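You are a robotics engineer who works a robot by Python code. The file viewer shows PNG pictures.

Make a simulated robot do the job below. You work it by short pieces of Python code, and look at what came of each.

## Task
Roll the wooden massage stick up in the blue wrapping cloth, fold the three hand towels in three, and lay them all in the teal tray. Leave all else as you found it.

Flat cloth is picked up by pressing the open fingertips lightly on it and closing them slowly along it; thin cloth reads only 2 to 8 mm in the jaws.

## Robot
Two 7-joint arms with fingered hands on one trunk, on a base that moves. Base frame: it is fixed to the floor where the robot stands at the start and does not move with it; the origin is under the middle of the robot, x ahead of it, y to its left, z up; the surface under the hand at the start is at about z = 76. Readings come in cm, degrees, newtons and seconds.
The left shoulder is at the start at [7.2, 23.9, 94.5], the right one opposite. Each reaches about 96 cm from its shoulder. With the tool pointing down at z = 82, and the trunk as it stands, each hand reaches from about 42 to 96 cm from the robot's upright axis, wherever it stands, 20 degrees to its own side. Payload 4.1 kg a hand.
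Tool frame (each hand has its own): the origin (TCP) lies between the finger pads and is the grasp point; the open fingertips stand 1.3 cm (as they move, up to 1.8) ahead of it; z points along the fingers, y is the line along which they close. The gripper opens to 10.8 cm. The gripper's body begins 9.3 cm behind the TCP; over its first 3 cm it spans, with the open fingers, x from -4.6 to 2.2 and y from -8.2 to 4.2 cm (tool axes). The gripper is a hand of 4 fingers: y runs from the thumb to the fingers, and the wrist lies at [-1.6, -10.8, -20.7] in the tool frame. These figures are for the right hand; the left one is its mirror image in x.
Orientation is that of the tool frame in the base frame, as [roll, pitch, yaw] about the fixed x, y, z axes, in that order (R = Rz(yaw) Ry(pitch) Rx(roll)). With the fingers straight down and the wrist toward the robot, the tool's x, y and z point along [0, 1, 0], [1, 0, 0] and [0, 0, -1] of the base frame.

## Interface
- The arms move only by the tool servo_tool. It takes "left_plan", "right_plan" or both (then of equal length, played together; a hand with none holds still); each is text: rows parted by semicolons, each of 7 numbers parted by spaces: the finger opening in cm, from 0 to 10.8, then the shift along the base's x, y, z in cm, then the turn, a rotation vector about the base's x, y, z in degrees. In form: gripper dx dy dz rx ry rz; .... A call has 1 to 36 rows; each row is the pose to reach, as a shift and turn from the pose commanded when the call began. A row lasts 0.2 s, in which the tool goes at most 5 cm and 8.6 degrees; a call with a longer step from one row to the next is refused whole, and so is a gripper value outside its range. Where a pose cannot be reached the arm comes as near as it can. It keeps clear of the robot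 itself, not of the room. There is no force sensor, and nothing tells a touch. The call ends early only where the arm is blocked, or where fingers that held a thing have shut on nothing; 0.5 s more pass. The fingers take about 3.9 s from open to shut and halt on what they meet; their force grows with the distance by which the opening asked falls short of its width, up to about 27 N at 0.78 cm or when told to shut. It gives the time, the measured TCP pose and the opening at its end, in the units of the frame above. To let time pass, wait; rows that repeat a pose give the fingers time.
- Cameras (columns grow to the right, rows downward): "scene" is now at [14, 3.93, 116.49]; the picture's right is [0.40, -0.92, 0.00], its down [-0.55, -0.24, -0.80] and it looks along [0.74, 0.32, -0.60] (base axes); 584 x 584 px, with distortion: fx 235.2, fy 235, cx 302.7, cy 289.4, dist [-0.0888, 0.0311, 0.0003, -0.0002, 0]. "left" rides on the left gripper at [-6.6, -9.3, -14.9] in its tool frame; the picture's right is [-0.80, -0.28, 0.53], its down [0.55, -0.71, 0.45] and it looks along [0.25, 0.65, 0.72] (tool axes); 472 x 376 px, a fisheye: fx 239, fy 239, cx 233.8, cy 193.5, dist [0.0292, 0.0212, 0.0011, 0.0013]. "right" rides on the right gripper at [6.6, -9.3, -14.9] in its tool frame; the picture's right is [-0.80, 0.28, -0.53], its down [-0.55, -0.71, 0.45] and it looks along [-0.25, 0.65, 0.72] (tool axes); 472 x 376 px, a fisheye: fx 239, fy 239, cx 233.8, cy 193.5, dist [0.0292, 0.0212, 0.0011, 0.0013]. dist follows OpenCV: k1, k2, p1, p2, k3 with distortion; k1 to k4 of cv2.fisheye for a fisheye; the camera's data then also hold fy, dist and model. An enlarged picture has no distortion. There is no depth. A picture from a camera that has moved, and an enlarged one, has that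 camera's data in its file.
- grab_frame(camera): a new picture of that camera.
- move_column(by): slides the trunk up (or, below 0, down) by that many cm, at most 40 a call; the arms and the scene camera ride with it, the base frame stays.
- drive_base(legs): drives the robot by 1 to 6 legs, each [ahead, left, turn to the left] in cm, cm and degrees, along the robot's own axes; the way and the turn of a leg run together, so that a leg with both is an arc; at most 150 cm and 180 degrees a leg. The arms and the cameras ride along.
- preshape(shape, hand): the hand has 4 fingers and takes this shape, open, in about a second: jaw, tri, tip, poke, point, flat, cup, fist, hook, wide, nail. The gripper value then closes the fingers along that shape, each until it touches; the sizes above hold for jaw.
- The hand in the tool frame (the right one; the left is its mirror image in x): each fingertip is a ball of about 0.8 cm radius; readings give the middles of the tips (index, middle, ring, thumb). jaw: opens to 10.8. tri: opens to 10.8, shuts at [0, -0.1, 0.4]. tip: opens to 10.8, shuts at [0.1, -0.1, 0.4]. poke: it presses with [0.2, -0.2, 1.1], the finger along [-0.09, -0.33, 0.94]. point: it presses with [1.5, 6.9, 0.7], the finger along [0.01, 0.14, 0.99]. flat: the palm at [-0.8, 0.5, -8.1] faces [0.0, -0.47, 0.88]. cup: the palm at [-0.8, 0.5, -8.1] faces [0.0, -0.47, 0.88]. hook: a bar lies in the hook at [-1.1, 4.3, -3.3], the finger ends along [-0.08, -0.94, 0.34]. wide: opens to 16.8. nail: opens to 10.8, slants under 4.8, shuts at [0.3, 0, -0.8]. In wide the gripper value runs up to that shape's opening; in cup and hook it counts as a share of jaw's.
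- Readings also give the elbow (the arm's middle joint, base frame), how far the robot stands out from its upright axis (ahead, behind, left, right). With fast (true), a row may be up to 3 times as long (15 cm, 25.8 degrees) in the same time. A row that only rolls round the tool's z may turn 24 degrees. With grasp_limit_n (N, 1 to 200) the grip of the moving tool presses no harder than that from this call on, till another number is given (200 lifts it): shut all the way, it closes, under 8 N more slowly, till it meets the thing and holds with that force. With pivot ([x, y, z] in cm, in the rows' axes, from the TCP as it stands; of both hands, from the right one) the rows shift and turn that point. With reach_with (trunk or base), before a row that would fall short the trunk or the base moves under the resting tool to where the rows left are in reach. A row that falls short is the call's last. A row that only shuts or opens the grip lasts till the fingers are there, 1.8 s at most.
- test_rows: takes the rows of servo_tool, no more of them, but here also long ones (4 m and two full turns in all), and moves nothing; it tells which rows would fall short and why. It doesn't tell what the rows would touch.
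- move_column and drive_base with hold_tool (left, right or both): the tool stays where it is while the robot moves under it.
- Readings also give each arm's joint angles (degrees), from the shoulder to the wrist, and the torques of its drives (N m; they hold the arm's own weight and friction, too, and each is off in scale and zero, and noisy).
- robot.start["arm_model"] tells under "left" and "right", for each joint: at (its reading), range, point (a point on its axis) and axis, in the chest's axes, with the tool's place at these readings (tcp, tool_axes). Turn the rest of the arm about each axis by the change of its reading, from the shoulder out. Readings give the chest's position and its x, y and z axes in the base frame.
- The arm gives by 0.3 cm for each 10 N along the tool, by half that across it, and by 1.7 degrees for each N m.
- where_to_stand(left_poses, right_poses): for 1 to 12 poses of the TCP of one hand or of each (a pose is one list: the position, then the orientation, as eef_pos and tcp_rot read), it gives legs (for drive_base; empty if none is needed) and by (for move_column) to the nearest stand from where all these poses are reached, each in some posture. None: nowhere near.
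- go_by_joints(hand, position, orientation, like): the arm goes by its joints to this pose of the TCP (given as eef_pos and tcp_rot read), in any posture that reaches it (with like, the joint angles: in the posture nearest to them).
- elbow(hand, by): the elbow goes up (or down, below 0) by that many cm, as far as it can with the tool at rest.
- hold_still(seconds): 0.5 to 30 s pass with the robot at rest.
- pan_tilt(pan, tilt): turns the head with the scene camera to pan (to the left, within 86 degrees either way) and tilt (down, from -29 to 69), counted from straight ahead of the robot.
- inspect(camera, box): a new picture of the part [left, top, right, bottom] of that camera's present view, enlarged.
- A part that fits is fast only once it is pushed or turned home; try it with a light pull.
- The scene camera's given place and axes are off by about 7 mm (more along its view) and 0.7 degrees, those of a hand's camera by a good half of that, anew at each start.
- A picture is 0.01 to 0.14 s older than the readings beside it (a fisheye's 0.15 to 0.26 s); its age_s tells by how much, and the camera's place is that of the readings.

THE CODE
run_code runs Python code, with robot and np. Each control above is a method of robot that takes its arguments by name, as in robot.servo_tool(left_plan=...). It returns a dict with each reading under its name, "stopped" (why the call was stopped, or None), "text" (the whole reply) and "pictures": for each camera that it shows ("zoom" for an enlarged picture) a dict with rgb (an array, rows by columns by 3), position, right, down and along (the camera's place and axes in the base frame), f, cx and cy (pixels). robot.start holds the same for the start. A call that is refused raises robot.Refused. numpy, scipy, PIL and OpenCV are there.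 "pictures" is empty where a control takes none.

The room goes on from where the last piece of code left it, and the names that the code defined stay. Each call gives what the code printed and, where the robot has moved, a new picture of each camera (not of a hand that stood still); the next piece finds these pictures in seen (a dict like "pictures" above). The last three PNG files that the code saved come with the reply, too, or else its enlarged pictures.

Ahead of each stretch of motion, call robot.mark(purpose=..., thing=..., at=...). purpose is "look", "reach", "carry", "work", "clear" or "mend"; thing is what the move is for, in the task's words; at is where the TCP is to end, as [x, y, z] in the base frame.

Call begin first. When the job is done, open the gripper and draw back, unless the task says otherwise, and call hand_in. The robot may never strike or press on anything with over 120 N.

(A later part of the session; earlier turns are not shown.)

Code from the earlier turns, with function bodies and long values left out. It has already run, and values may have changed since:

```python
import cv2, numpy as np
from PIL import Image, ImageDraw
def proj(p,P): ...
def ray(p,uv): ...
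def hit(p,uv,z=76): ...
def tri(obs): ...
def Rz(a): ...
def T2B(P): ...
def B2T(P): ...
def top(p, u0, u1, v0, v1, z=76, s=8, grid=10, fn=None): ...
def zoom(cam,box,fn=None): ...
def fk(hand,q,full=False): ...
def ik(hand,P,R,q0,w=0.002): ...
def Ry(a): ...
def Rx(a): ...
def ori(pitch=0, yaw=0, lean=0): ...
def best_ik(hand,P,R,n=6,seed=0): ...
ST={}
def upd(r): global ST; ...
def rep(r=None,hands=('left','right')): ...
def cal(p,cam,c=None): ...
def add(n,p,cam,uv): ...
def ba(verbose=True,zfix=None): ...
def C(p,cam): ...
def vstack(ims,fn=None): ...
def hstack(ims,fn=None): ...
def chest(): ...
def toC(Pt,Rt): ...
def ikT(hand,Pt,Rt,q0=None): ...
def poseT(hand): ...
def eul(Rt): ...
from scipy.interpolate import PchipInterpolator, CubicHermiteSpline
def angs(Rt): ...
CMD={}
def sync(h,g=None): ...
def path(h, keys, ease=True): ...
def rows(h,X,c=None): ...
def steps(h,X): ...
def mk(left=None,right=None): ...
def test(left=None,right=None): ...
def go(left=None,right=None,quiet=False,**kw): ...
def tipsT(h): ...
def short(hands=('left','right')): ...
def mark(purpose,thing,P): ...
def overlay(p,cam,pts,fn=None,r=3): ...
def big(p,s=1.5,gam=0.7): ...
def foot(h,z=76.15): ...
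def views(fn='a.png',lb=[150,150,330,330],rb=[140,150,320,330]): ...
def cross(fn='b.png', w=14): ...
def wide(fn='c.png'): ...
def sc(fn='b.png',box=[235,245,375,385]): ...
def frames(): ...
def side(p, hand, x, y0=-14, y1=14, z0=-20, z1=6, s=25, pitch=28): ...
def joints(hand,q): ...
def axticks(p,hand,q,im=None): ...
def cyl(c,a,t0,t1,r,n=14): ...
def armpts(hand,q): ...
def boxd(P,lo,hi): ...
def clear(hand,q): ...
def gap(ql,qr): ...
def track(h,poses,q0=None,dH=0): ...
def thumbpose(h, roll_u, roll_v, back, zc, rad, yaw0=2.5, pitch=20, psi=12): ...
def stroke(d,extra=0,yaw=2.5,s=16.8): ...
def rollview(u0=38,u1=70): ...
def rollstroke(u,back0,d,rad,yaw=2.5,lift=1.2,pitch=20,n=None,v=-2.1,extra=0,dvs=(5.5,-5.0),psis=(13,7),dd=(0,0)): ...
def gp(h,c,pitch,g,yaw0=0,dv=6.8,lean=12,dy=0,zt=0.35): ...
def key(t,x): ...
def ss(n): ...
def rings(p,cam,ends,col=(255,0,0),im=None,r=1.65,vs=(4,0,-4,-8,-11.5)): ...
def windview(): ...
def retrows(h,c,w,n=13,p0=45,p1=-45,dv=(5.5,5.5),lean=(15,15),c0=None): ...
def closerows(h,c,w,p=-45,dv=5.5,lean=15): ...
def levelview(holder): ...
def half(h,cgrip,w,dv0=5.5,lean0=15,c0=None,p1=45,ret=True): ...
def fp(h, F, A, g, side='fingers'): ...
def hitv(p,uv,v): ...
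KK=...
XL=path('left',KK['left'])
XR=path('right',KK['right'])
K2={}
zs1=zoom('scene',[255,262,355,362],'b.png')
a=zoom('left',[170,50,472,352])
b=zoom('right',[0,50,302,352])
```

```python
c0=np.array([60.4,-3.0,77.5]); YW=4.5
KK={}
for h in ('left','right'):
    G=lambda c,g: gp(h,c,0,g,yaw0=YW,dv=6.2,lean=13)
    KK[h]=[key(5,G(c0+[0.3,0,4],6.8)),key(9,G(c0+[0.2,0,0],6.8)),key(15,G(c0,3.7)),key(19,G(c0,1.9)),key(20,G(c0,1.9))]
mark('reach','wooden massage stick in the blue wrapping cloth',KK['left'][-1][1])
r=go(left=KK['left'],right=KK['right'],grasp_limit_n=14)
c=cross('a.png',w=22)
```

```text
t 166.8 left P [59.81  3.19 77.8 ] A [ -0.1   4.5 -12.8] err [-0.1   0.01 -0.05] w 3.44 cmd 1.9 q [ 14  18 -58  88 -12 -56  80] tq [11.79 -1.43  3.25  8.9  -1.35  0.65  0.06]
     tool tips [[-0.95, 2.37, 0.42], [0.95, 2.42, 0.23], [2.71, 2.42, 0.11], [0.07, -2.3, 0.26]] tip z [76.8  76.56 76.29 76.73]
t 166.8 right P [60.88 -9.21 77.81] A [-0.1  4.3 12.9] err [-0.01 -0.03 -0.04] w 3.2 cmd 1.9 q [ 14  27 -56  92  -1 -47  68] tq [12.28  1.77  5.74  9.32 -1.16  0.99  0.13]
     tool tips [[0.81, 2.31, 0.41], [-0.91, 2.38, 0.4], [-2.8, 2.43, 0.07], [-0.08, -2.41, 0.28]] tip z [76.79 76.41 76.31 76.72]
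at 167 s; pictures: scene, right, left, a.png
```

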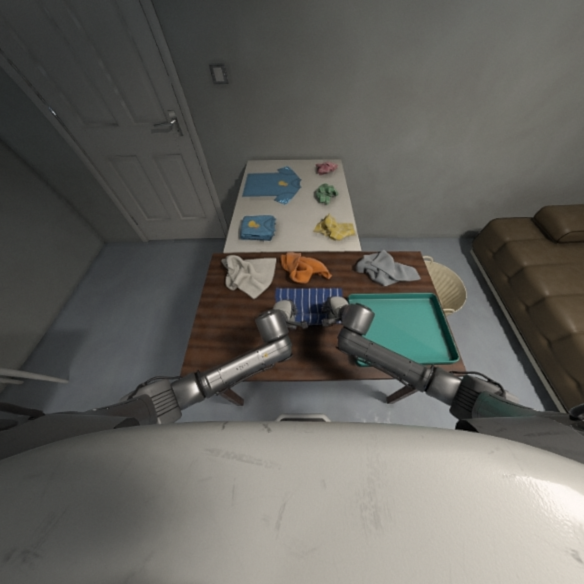

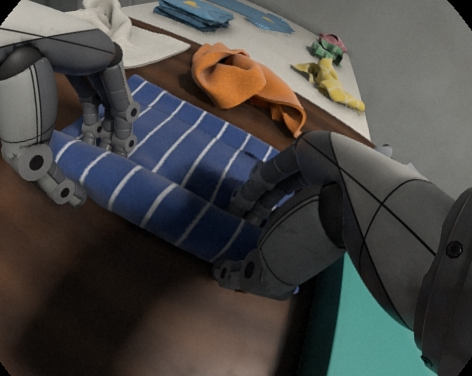

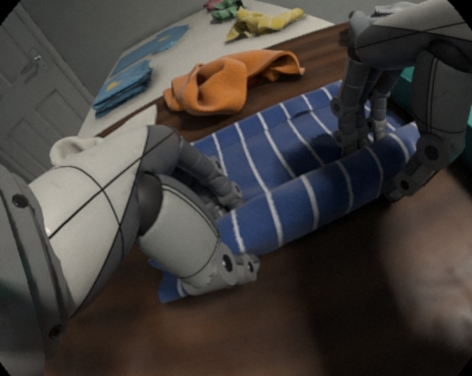

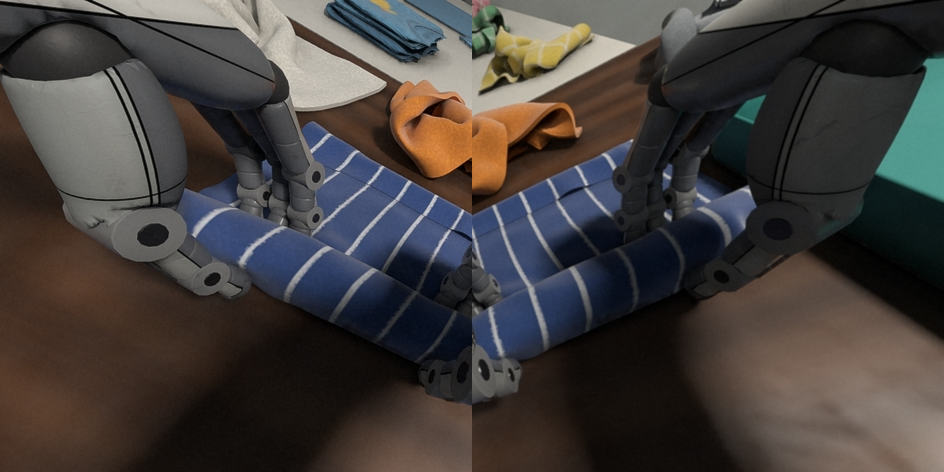

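```python
def rigid(keys,start,g=1.9,dv=6.2,lean=13):
    # keys: (row, centre, pitch, yaw); both hands ride the roll together
    ts=np.array([0]+[k[0] for k in keys],float); K=np.array([start]+[np.r_[k[1],k[2],k[3]] for k in keys],float)
    d=PchipInterpolator(ts,K).derivative()(ts); d[0]*=.3; d[-1]*=.3
    Y=CubicHermiteSpline(ts,K,d)(np.arange(1,ts[-1]+1))
    return {h:np.array([gp(h,y[:3],y[3],g,yaw0=y[4],dv=dv,lean=lean) for y in Y]) for h in ('left','right')},Y[-1]
X,RS=rigid([(4,[60,-2.8,82.5],3,4),(11,[51,-0.5,95],14,1),(16,[41.5,1,99],22,0)],np.r_[c0,0,YW])
test(left=X['left'],right=X['right'])
```

```text
rows 16 {'left': (np.float64(2.53), np.float64(1.97)), 'right': (np.float64(2.6), np.float64(1.97))}
every row is in reach
left fingertips at the last pose, as now bent (base frame): [[38.7, 21.0, 100.0], [38.2, 22.7, 99.7], [37.7, 24.4, 99.5], [34.3, 20.4, 98.2]]
right fingertips at the last pose, as now bent (base frame): [[42.4, 11.1, 100.0], [43.2, 9.6, 99.7], [43.9, 7.8, 99.6], [38.6, 8.7, 98.1]]
at 167 s; pictures: scene
```

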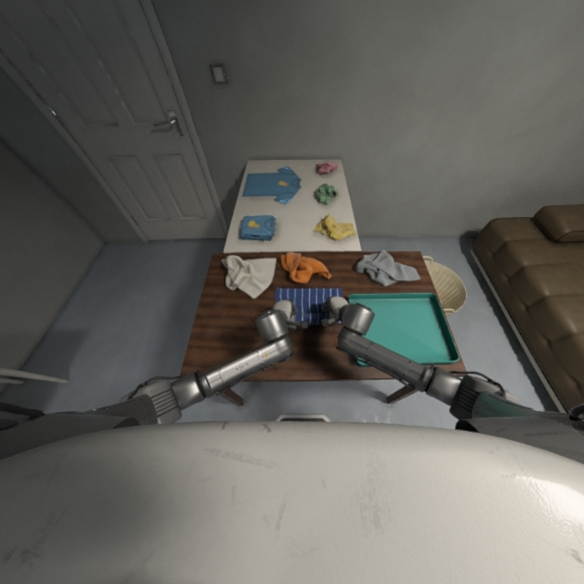

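```python
mark('work','wooden massage stick in the blue wrapping cloth',X['left'][-1][:3])
r=go(left=X['left'],right=X['right'])
```

```text
t 170.6 left P [41.28  7.26 99.35] A [ 22.4  -5.  -11.9] err [-0.09  0.06  0.03] w 3.34 cmd 1.9 q [ -8  33 -69 136 -48 -71  76] tq [ 1.71  1.74  1.63  9.88 -1.72  0.59  0.06]
     tool tips [[-0.8, 2.42, 0.46], [0.99, 2.5, 0.37], [2.76, 2.22, 0.11], [0.08, -2.29, 0.25]] tip z [99.2  98.94 98.71 97.45]
t 170.6 right P [41.35 -5.2  99.4 ] A [22.6  5.1 11.8] err [-0.02  0.    0.08] w 3.21 cmd 1.9 q [ -9  28 -69 134 -49 -71  73] tq [ 3.03  1.32  2.02  9.62 -1.43  0.74  0.16]
     tool tips [[0.81, 2.31, 0.41], [-0.91, 2.38, 0.4], [-2.85, 2.32, 0.05], [-0.08, -2.41, 0.28]] tip z [99.26 98.95 98.84 97.42]
at 171 s; pictures: scene, right, left
```

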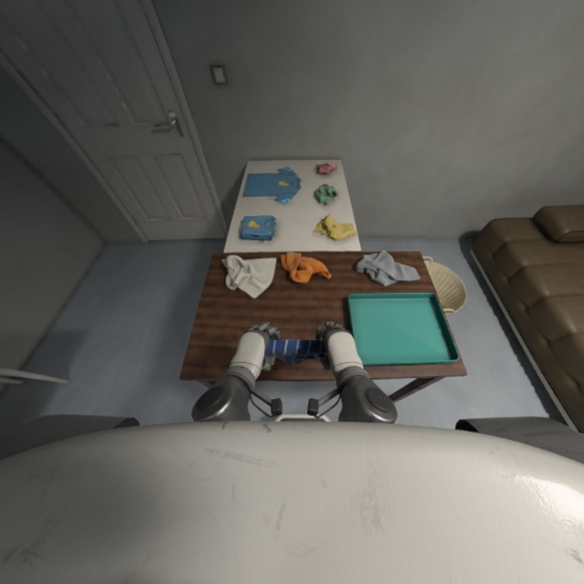

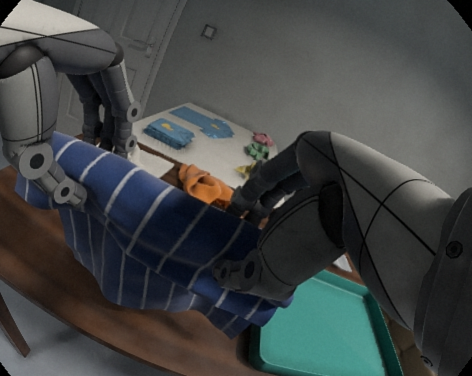

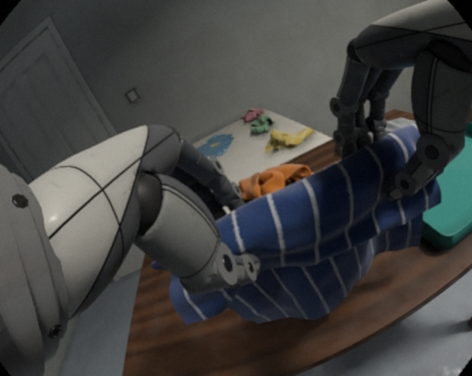

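```python
def front(p,u,v0=-20,v1=20,z0=72,z1=104,s=16):
    Z,V=np.meshgrid(np.arange(z1,z0,-1/s),np.arange(v1,v0,-1/s),indexing='ij')
    uv=proj(p,T2B(np.stack([np.full_like(Z,u),V,Z],-1))).astype(np.float32)
    im=cv2.remap(np.ascontiguousarray(p['rgb']),uv[...,0],uv[...,1],cv2.INTER_CUBIC); im=Image.fromarray((255*(im/255.)**.7).astype(np.uint8))
    ov=Image.new('RGBA',im.size,(0,0,0,0)); d=ImageDraw.Draw(ov)
    for z in range(int(np.ceil(z0/2)*2),int(z1),2): d.line([(0,(z1-z)*s),(im.size[0],(z1-z)*s)],fill=(255,255,0,60)); d.text((2,(z1-z)*s),str(z),fill=(255,255,0,255))
    for v in range(int(np.ceil(v0/4)*4),int(v1),4): d.line([((v1-v)*s,0),((v1-v)*s,im.size[1])],fill=(255,255,0,60)); d.text(((v1-v)*s+2,2),str(v),fill=(255,255,0,255))
    return Image.alpha_composite(im.convert('RGBA'),ov).convert('RGB')
a=zoom('left',[190,90,472,372]); b=zoom('right',[0,90,282,372]); hstack([big(a),big(b)],'c.png'); zoom('scene',[245,300,365,420],'b.png')
hstack([front(C(a,'left'),43.2),front(C(b,'right'),43.2)],'a.png')
```

```text
at 172 s; pictures: c.png, b.png, a.png
```

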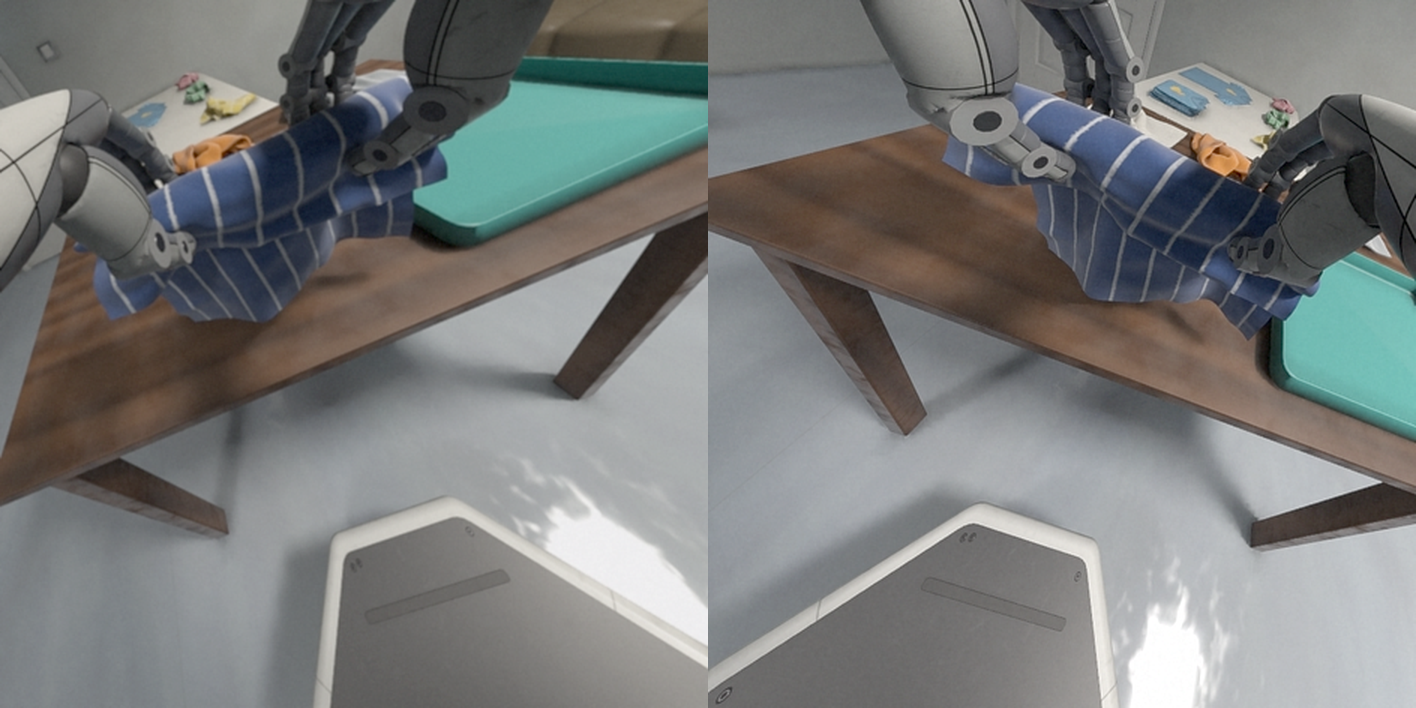

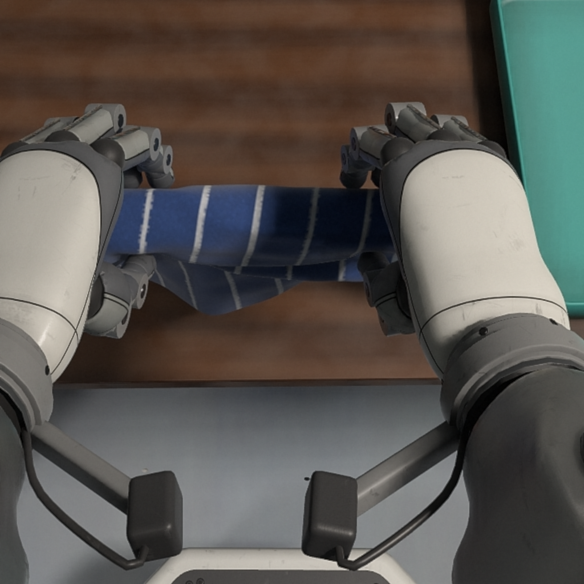

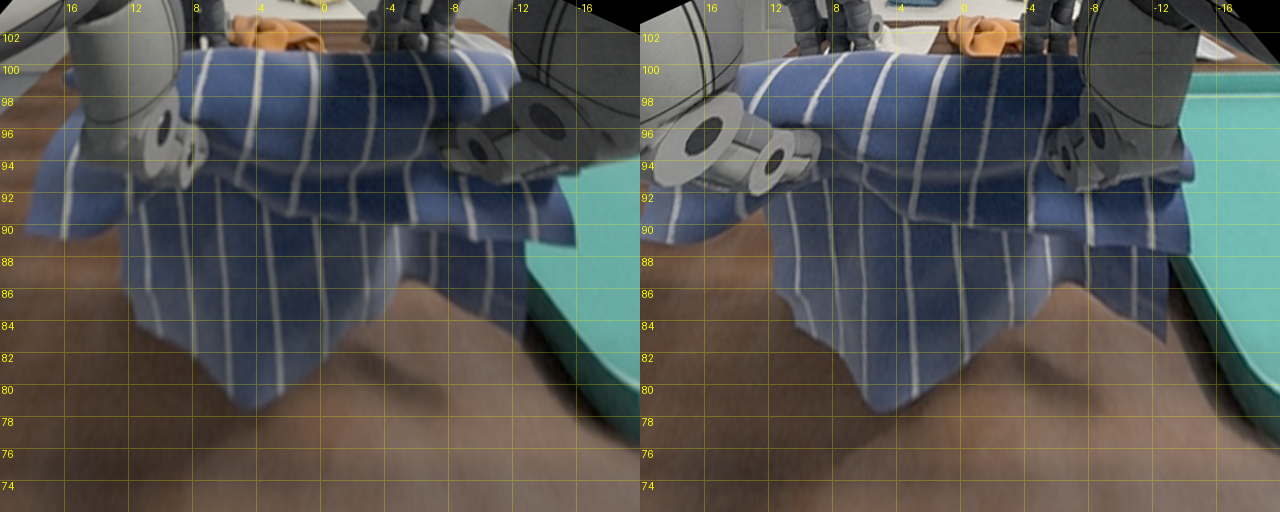

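```python
X,RS2=rigid([(3,[42.2,1,96.2],25,0),(8,[47.3,1,90.3],34,0),(14,[53.0,1,83.6],44,0)],RS)
for h in X: print(steps(h,X[h]),[(float(c['table']),float(c['tray'])) for q,e,c in track(h,[(x[:3],x[3:6]) for x in X[h][1::4]])])
mark('work','wooden massage stick in the blue wrapping cloth',X['left'][-1][:3])
r=go(left=X['left'],right=X['right'])
```

```text
(np.float64(1.79), np.float64(2.04)) [(29.4, 39.6), (21.6, 36.2), (12.5, 33.6), (5.8, 29.8)]
(np.float64(1.79), np.float64(2.04)) [(29.5, 30.6), (21.7, 23.0), (12.5, 14.0), (5.7, 7.8)]
t 175.7 left P [52.69  7.27 83.82] A [44.5 -9.1 -9.6] err [-0.07  0.07 -0.03] w 3.0 cmd 1.9 q [  1  29 -63  87 -89 -50 130] tq [ 4.84  2.18  2.49  8.48 -0.67 -0.01 -0.01]
     tool tips [[-0.87, 2.26, 0.4], [1.03, 2.3, 0.38], [2.76, 2.22, 0.11], [0.17, -2.34, 0.31]] tip z [84.45 84.17 84.02 81.16]
t 175.7 right P [52.74 -5.18 83.84] A [44.8  9.3  9.5] err [-0.02  0.02 -0.01] w 3.16 cmd 1.9 q [  1  27 -64  86 -89 -50 128] tq [ 7.01  0.96  3.01  9.55 -1.06 -0.53  0.27]
     tool tips [[0.81, 2.31, 0.41], [-0.89, 2.4, 0.34], [-2.85, 2.32, 0.05], [-0.25, -2.4, 0.28]] tip z [84.49 84.32 84.15 81.13]
at 176 s; pictures: scene, right, left
```

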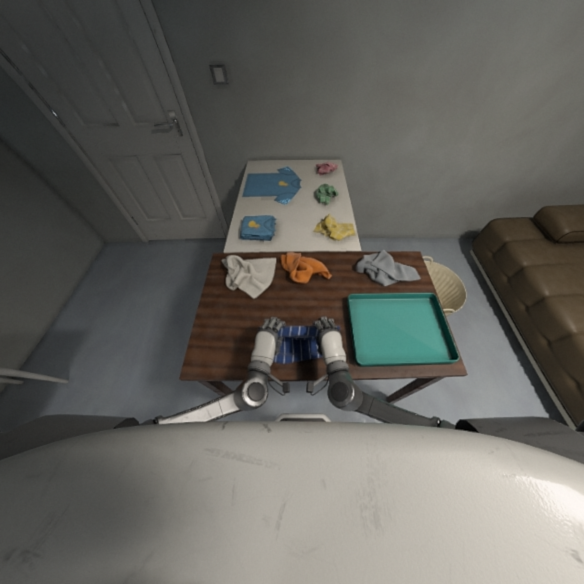

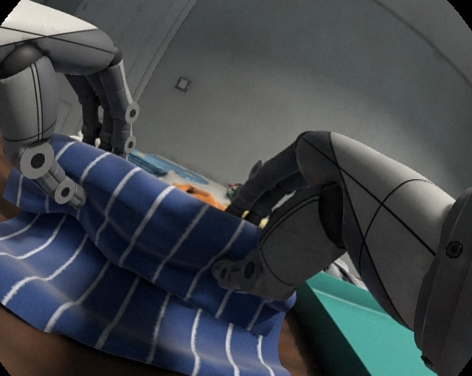

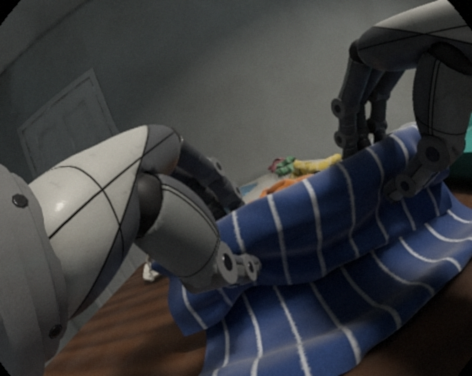

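```python
a=zoom('left',[170,70,472,372]); b=zoom('right',[0,70,302,372]); hstack([big(a),big(b)],'c.png'); zs1=zoom('scene',[250,290,350,390],'b.png')
hstack([top(C(zs1,'scene'),36,60,-18,18,z=76.1,s=15,grid=2),top(C(a,'left'),36,60,-18,18,z=76.1,s=15,grid=2),top(C(b,'right'),36,60,-18,18,z=76.1,s=15,grid=2)],'a.png')
```

```text
at 176 s; pictures: c.png, b.png, a.png
```

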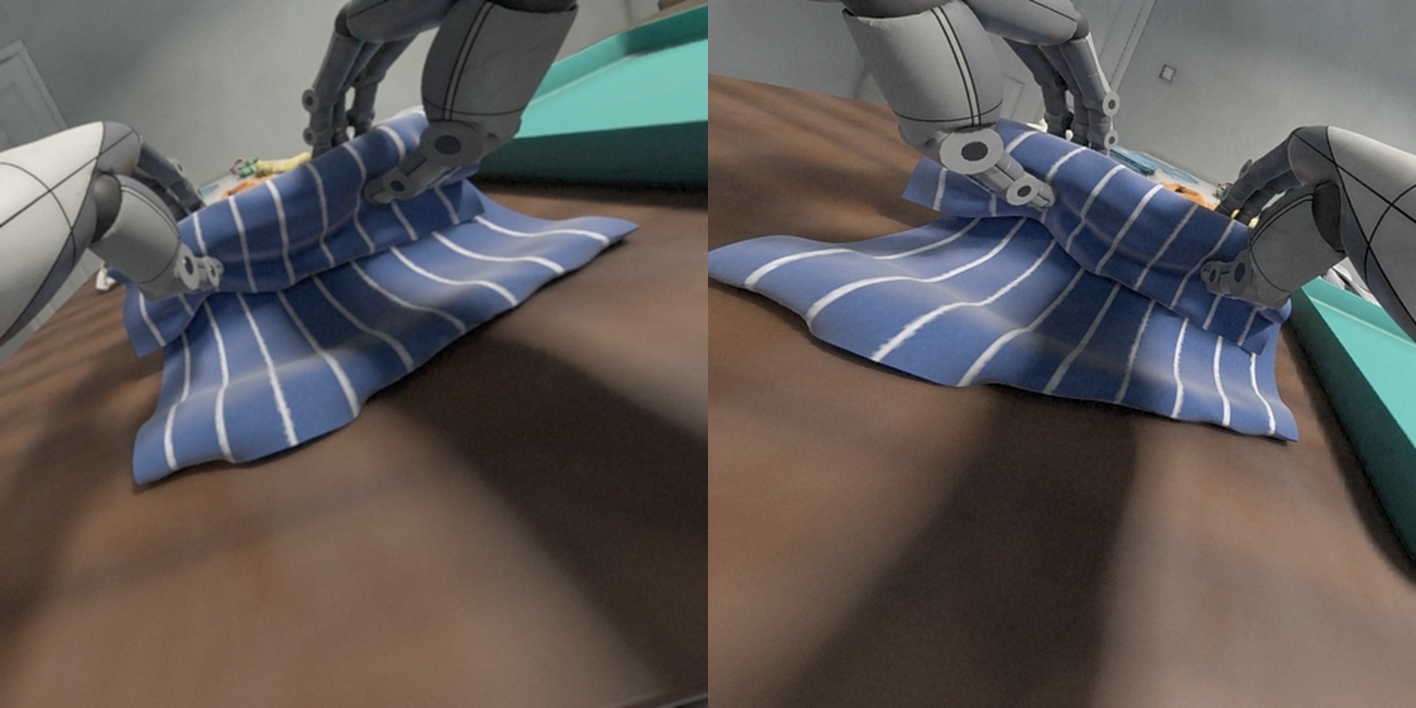

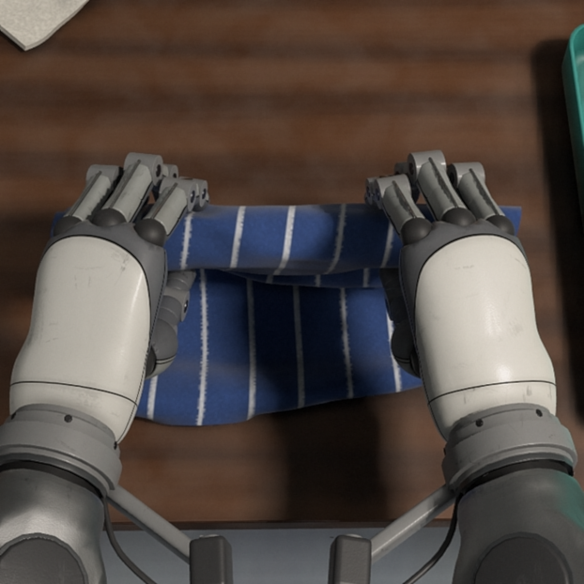

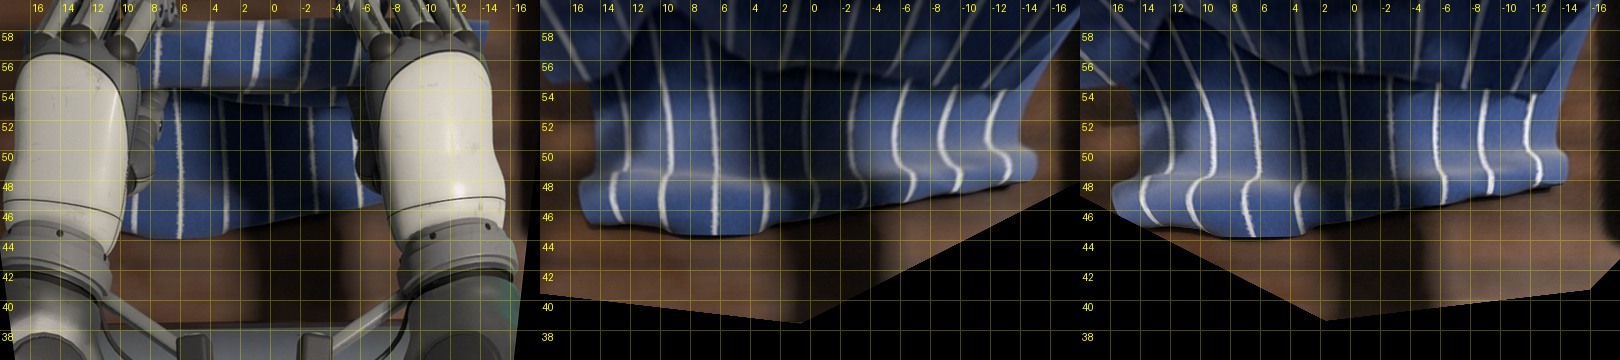

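```python
X,RS3=rigid([(3,[51.4,1,81.4],45,0),(7,[50.8,1,79.3],45,0),(11,[53.0,1,79.0],40,1),(18,[57.3,1,78.6],32,3)],RS2)
for h in X: print(steps(h,X[h]),[(float(c['table']),float(c['tray'])) for q,e,c in track(h,[(x[:3],x[3:6]) for x in X[h][2::3]])])
```

```text
(np.float64(1.1), np.float64(1.68)) [(5.5, 29.3), (5.4, 28.9), (4.8, 28.4), (3.8, 27.9), (3.1, 27.7), (2.8, 27.7)]
(np.float64(1.1), np.float64(1.68)) [(5.5, 9.0), (5.4, 9.4), (4.6, 8.6), (3.2, 6.5), (2.4, 4.3), (2.5, 3.0)]
at 176 s; pictures: none, as the robot has not moved
```

```python
mark('work','wooden massage stick in the blue wrapping cloth',X['left'][-1][:3])
r=go(left=X['left'],right=X['right']); print([(float(c['table']),float(c['tray'])) for c in (clear(k,ST[k+'_joint angles']) for k in ('left','right'))])
```

```text
t 180.0 left P [56.7   7.23 78.94] A [ 32.8  -4.2 -11.2] err [-0.09  0.05  0.04] w 2.95 cmd 1.9 q [  4  24 -60  81 -74 -43 122] tq [ 6.75  0.45  2.42  8.56 -1.06  0.    0.08]
     tool tips [[-0.86, 2.31, 0.5], [1.03, 2.3, 0.38], [2.78, 2.19, 0.13], [0.17, -2.34, 0.31]] tip z [79.12 78.85 78.66 76.61]
t 180.0 right P [57.4  -5.2  78.94] A [32.7  9.9 11. ] err [-0.04  0.    0.04] w 3.16 cmd 1.9 q [  6  24 -61  79 -75 -38 123] tq [ 9.81  1.19  4.73  9.84 -0.62 -0.26  0.1 ]
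     tool tips [[0.81, 2.31, 0.41], [-0.89, 2.4, 0.34], [-2.85, 2.32, 0.05], [-0.25, -2.4, 0.28]] tip z [79.18 78.96 78.79 76.59]
[(3.1, 27.9), (2.7, 3.3)]
at 180 s; pictures: scene, right, left
```

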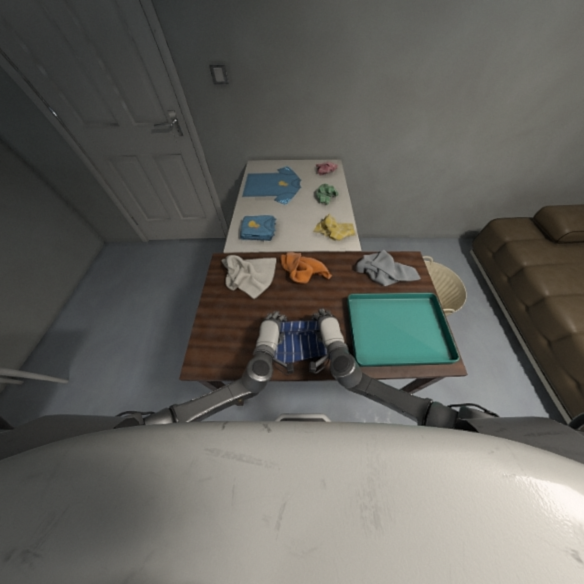

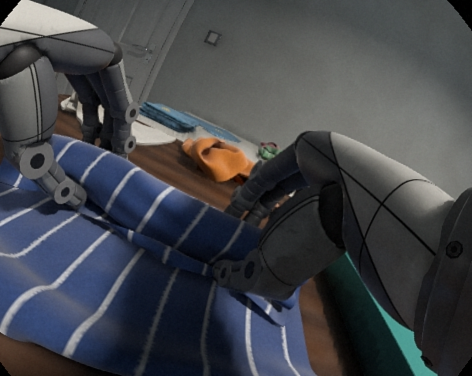

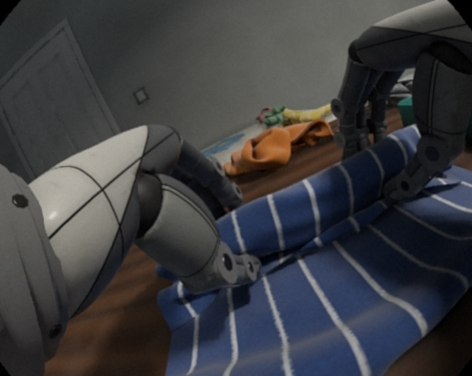

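```python
a=zoom('left',[170,40,472,342]); b=zoom('right',[0,40,302,342]); hstack([big(a),big(b)],'c.png'); zs1=zoom('scene',[250,280,350,380],'b.png')
hstack([top(C(zs1,'scene'),42,68,-18,18,z=76.5,s=15,grid=2),top(C(a,'left'),42,68,-18,18,z=76.5,s=15,grid=2),top(C(b,'right'),42,68,-18,18,z=76.5,s=15,grid=2)],'a.png')
```

```text
at 180 s; pictures: c.png, b.png, a.png
```

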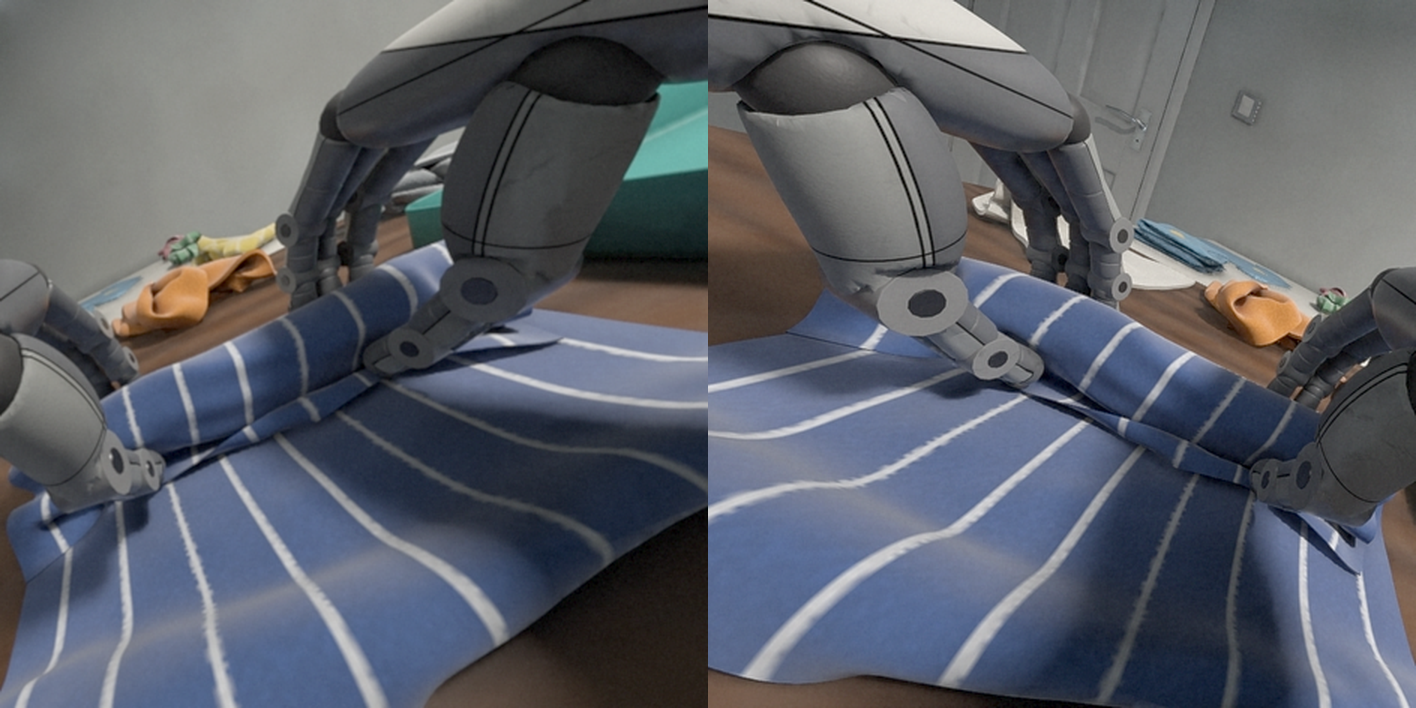

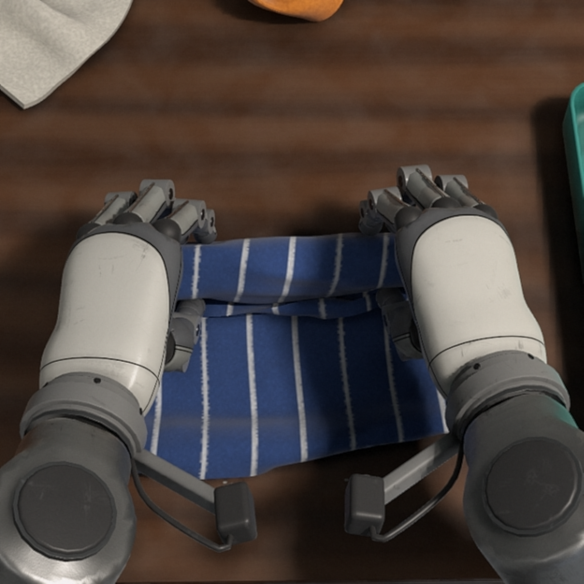

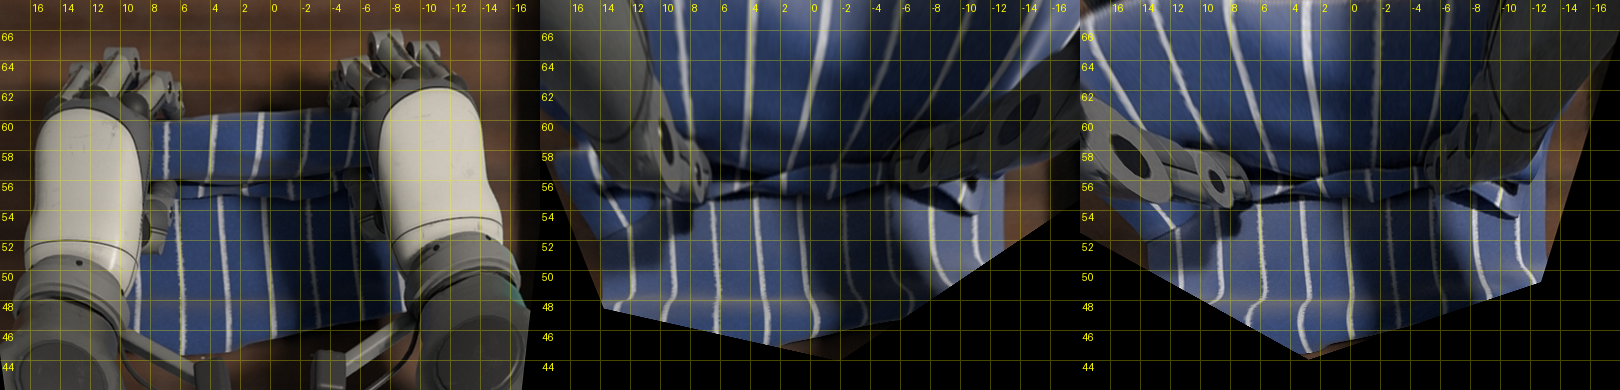

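```python
r=robot.grab_frame(camera='scene'); ps=r['pictures']['scene']
from PIL import Image
Image.fromarray(ps['rgb']).resize((1168,1168),Image.LANCZOS).save('a.png')
z=zoom('scene',[215,225,395,405],'b.png')
pl=robot.grab_frame(camera='left')['pictures']['left']; pr=robot.grab_frame(camera='right')['pictures']['right']
hstack([big(pl),big(pr)],'c.png')
```

```text
at 180 s; pictures: a.png, b.png, c.png
```

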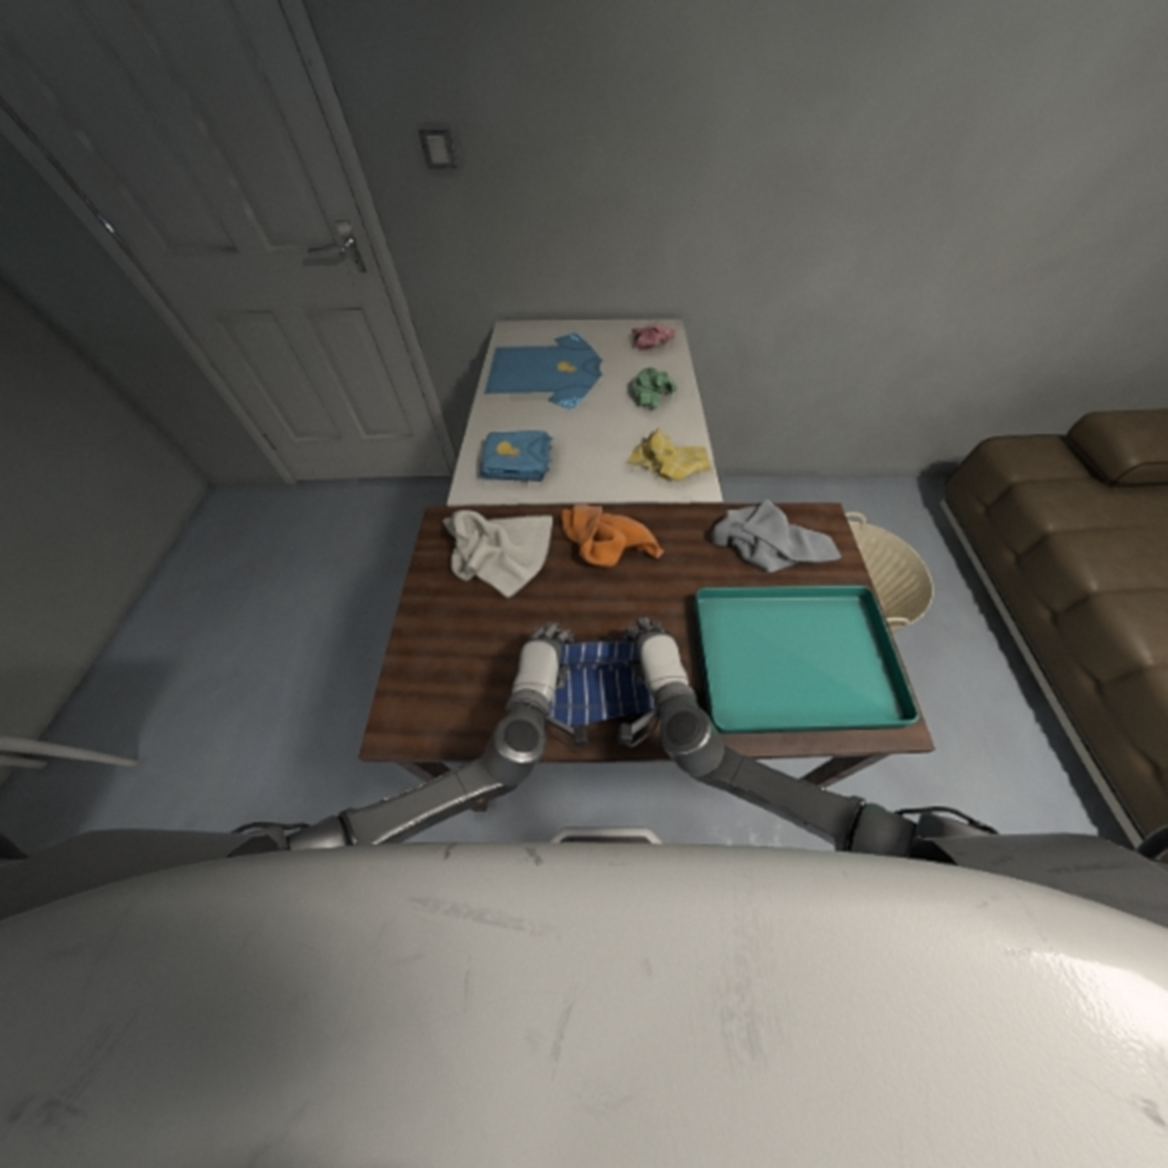

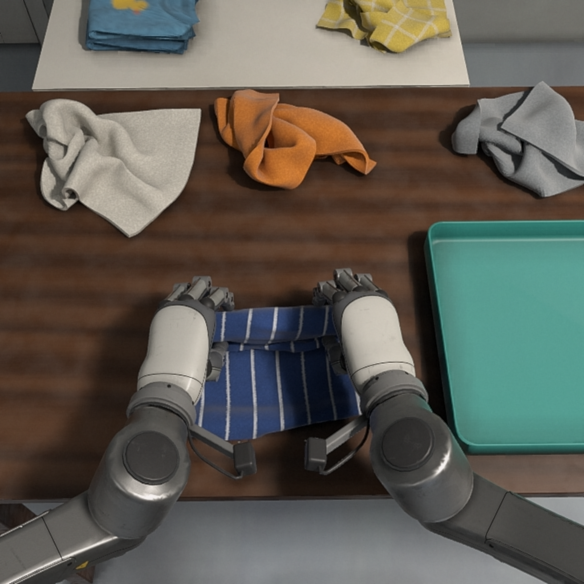

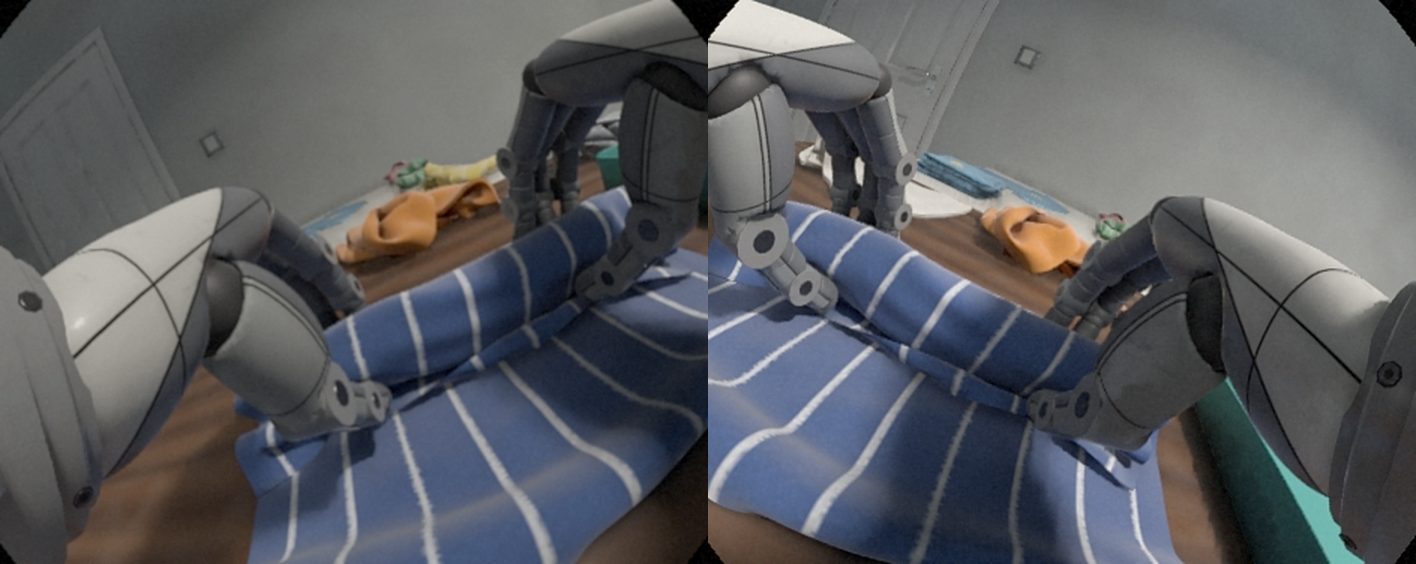

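```python
start=np.r_[57.3,1.0,78.6,32,3]
keys=[(5,[54,1,85],28,2),(10,[45,1,93.5],20,1),(14,[35,1,95.5],15,1),(18,[33.5,1,88],15,1),(23,[41,1,82],25,1),(28,[50,1,78.8],32,1)]
X,last=rigid(keys,start)
print(test(X['left'],X['right']))
for h in X:
    print(h,steps(h,X[h]) if 'steps' in globals() else '')
    o=track(h,[(x[:3],x[3:6]) for x in X[h]])
    for i in range(0,28,3): print(i,np.round(o[i][0]),np.round(o[i][1],2),o[i][2])
print(ST.keys())
print({k:ST[k] for k in ST if 'stand' in k or 'out' in k})
```

```text
rows 28 {'left': (np.float64(3.16), np.float64(2.61)), 'right': (np.float64(3.16), np.float64(2.61))}
every row is in reach
left fingertips at the last pose, as now bent (base frame): [[46.4, 23.8, 80.1], [45.9, 25.6, 79.8], [45.2, 27.3, 79.6], [42.3, 23.4, 77.5]]
right fingertips at the last pose, as now bent (base frame): [[50.2, 14.0, 80.2], [51.0, 12.5, 80.0], [51.8, 10.8, 79.7], [46.9, 11.7, 77.6]]
None
left (np.float64(3.16), np.float64(2.61))
0 [  3.  24. -60.  82. -72. -43. 120.] 0.0 {'table': np.float64(3.6), 'tray': np.float64(28.2), 'W': array([36.7, 12.4, 90.7]), 'a6': array([-0.28,  0.36, -0.89])}
3 [  1.  27. -60.  95. -61. -46. 107.] 0.0 {'table': np.float64(8.9), 'tray': np.float64(30.2), 'W': array([35.2, 12.7, 95.8]), 'a6': array([-0.37,  0.13, -0.92])}
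6 [ -1.  31. -63. 111. -50. -55.  93.] 0.0 {'table': np.float64(16.6), 'tray': np.float64(31.8), 'W': array([ 32.5,  13. , 102.3]), 'a6': array([-0.47, -0.09, -0.88])}
9 [ -5.  33. -67. 126. -44. -65.  84.] 0.0 {'table': np.float64(25.4), 'tray': np.float64(36.5), 'W': array([ 27.7,  13.1, 108.7]), 'a6': array([-0.55, -0.25, -0.8 ])}
12 [-13.  34. -73. 134. -50. -71.  81.] 0.0 {'table': np.float64(33.0), 'tray': np.float64(42.5), 'W': array([ 20.5,  13.2, 111.8]), 'a6': array([-0.61, -0.3 , -0.73])}
15 [-16.  36. -74. 130. -54. -67.  86.] 0.0 {'table': np.float64(32.7), 'tray': np.float64(43.2), 'W': array([ 18. ,  13.2, 109.1]), 'a6': array([-0.62, -0.21, -0.76])}
18 [-15.  36. -73. 119. -58. -60.  96.] 0.0 {'table': np.float64(28.4), 'tray': np.float64(41.3), 'W': array([ 17.9,  13.2, 103. ]), 'a6': array([-0.6 , -0.04, -0.8 ])}
21 [-11.  34. -70. 106. -66. -54. 107.] 0.0 {'table': np.float64(21.0), 'tray': np.float64(37.2), 'W': array([21.1, 13.1, 97.3]), 'a6': array([-0.46,  0.15, -0.87])}
24 [ -5.  31. -68.  95. -72. -51. 117.] 0.0 {'table': np.float64(13.6), 'tray': np.float64(33.0), 'W': array([25.7, 13.1, 92.9]), 'a6': array([-0.33,  0.32, -0.89])}
27 [  0.  29. -67.  87. -75. -49. 124.] 0.0 {'table': np.float64(7.9), 'tray': np.float64(29.9), 'W': array([29.9, 13.1, 90.2]), 'a6': array([-0.24,  0.43, -0.87])}
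right (np.float64(3.16), np.float64(2.61))
0 [  6.  25. -61.  81. -73. -38. 120.] 0.0 {'table': np.float64(3.2), 'tray': np.float64(3.4), 'W': array([ 38. , -12.4,  90.7]), 'a6': array([-0.24, -0.39, -0.89])}
3 [  3.  27. -62.  94. -60. -43. 105.] 0.0 {'table': np.float64(8.5), 'tray': np.float64(8.6), 'W': array([ 36.2, -12.2,  95.8]), 'a6': array([-0.36, -0.14, -0.92])}
6 [  1.  30. -64. 110. -48. -54.  92.] 0.0 {'table': np.float64(16.3), 'tray': np.float64(16.6), 'W': array([ 33.1, -11.9, 102.3]), 'a6': array([-0.47,  0.1 , -0.88])}
9 [ -3.  31. -68. 125. -43. -66.  82.] 0.0 {'table': np.float64(25.2), 'tray': np.float64(26.1), 'W': array([ 28.2, -11.7, 108.7]), 'a6': array([-0.56,  0.26, -0.79])}
12 [-10.  32. -75. 133. -49. -73.  79.] 0.0 {'table': np.float64(32.8), 'tray': np.float64(33.4), 'W': array([ 20.9, -11.7, 111.8]), 'a6': array([-0.62,  0.32, -0.72])}
15 [-13.  33. -76. 129. -53. -69.  84.] 0.0 {'table': np.float64(32.4), 'tray': np.float64(33.7), 'W': array([ 18.5, -11.7, 109.1]), 'a6': array([-0.63,  0.23, -0.75])}
18 [-13.  34. -75. 118. -57. -61.  94.] 0.0 {'table': np.float64(28.1), 'tray': np.float64(29.6), 'W': array([ 18.3, -11.7, 103. ]), 'a6': array([-0.6 ,  0.06, -0.79])}
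21 [ -9.  32. -72. 105. -65. -55. 106.] 0.0 {'table': np.float64(20.6), 'tray': np.float64(22.9), 'W': array([ 21.6, -11.7,  97.3]), 'a6': array([-0.46, -0.14, -0.88])}
24 [ -3.  30. -70.  94. -71. -51. 116.] 0.0 {'table': np.float64(13.2), 'tray': np.float64(16.2), 'W': array([ 26.2, -11.8,  92.9]), 'a6': array([-0.33, -0.31, -0.89])}
27 [  2.  28. -69.  86. -75. -49. 123.] 0.0 {'table': np.float64(7.4), 'tray': np.float64(10.6), 'W': array([ 30.4, -11.8,  90.1]), 'a6': array([-0.23, -0.42, -0.88])}
dict_keys(['stopped', 'time', 'left_eef_pos', 'left_tcp_rot', 'left_width', 'left_shape', 'left_fingertips', 'left_joint angles', 'left_joint torques', 'left_elbow', 'right_eef_pos', 'right_tcp_rot', 'right_width', 'right_shape', 'right_fingertips', 'right_joint angles', 'right_joint torques', 'right_elbow', 'trunk travel left (down, up)', 'robot x, y, heading', 'stands out', 'chest position', 'chest axes', 'head pan, tilt', 'arm_model', "left joints allow a turn about the tool's z of", "right joints allow a turn about the tool's z of", 'stopped in row 12 (left hand)'])
{'stands out': [55.0, 29.0, 46.0, 46.0], "left joints allow a turn about the tool's z of": [160.0, -50.0], "right joints allow a turn about the tool's z of": [50.0, -160.0]}
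at 180 s; pictures: scene
```

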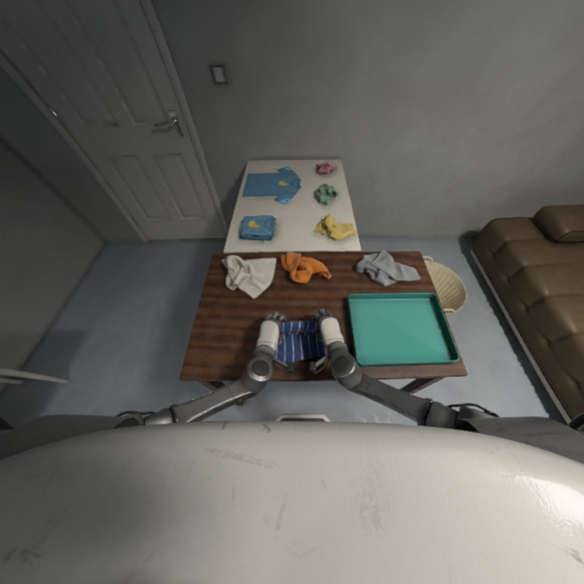

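```python
mark('work','massage stick in the blue wrapping cloth',[50,1,78.8])
r=go(X['left'],X['right'])
RS4=last
```

```text
t 186.1 left P [49.62  7.28 79.09] A [ 32.4  -5.8 -11.2] err [-0.09  0.08 -0.01] w 2.94 cmd 1.9 q [ -2  28 -64  87 -77 -47 123] tq [ 4.1   1.13  1.99  8.64 -0.87  0.02  0.06]
     tool tips [[-0.86, 2.31, 0.5], [0.91, 2.37, 0.37], [2.78, 2.19, 0.13], [0.17, -2.34, 0.31]] tip z [79.26 79.05 78.79 76.77]
t 186.1 right P [49.88 -5.18 79.13] A [32.6  8.1 11.3] err [-0.04  0.02  0.03] w 3.16 cmd 1.9 q [  1  27 -67  86 -76 -47 123] tq [ 6.23  1.14  3.11  9.03 -0.92 -0.2   0.13]
     tool tips [[0.81, 2.31, 0.41], [-0.89, 2.4, 0.34], [-2.85, 2.32, 0.05], [-0.25, -2.4, 0.28]] tip z [79.37 79.14 78.96 76.78]
at 186 s; pictures: scene, right, left
```

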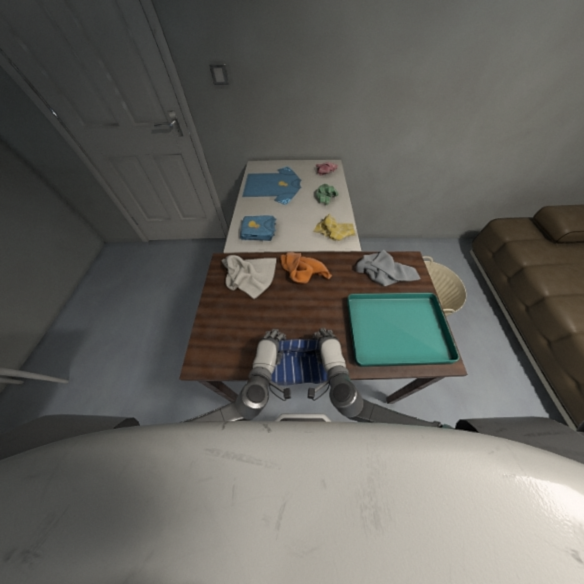

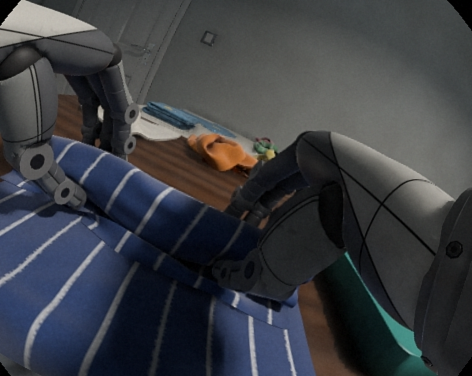

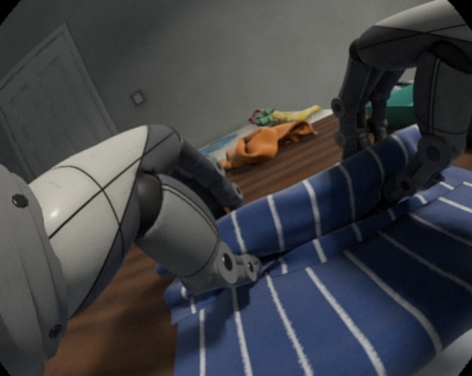

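```python
z=zoom('scene',[250,305,360,415],'a.png')
pl=robot.grab_frame(camera='left')['pictures']['left']; pr=robot.grab_frame(camera='right')['pictures']['right']
hstack([big(pl),big(pr)],'b.png')
top(C(z,'scene'),28,60,-22,22,z=76,s=20,grid=5,fn='c.png')
```

```text
at 187 s; pictures: a.png, b.png, c.png
```

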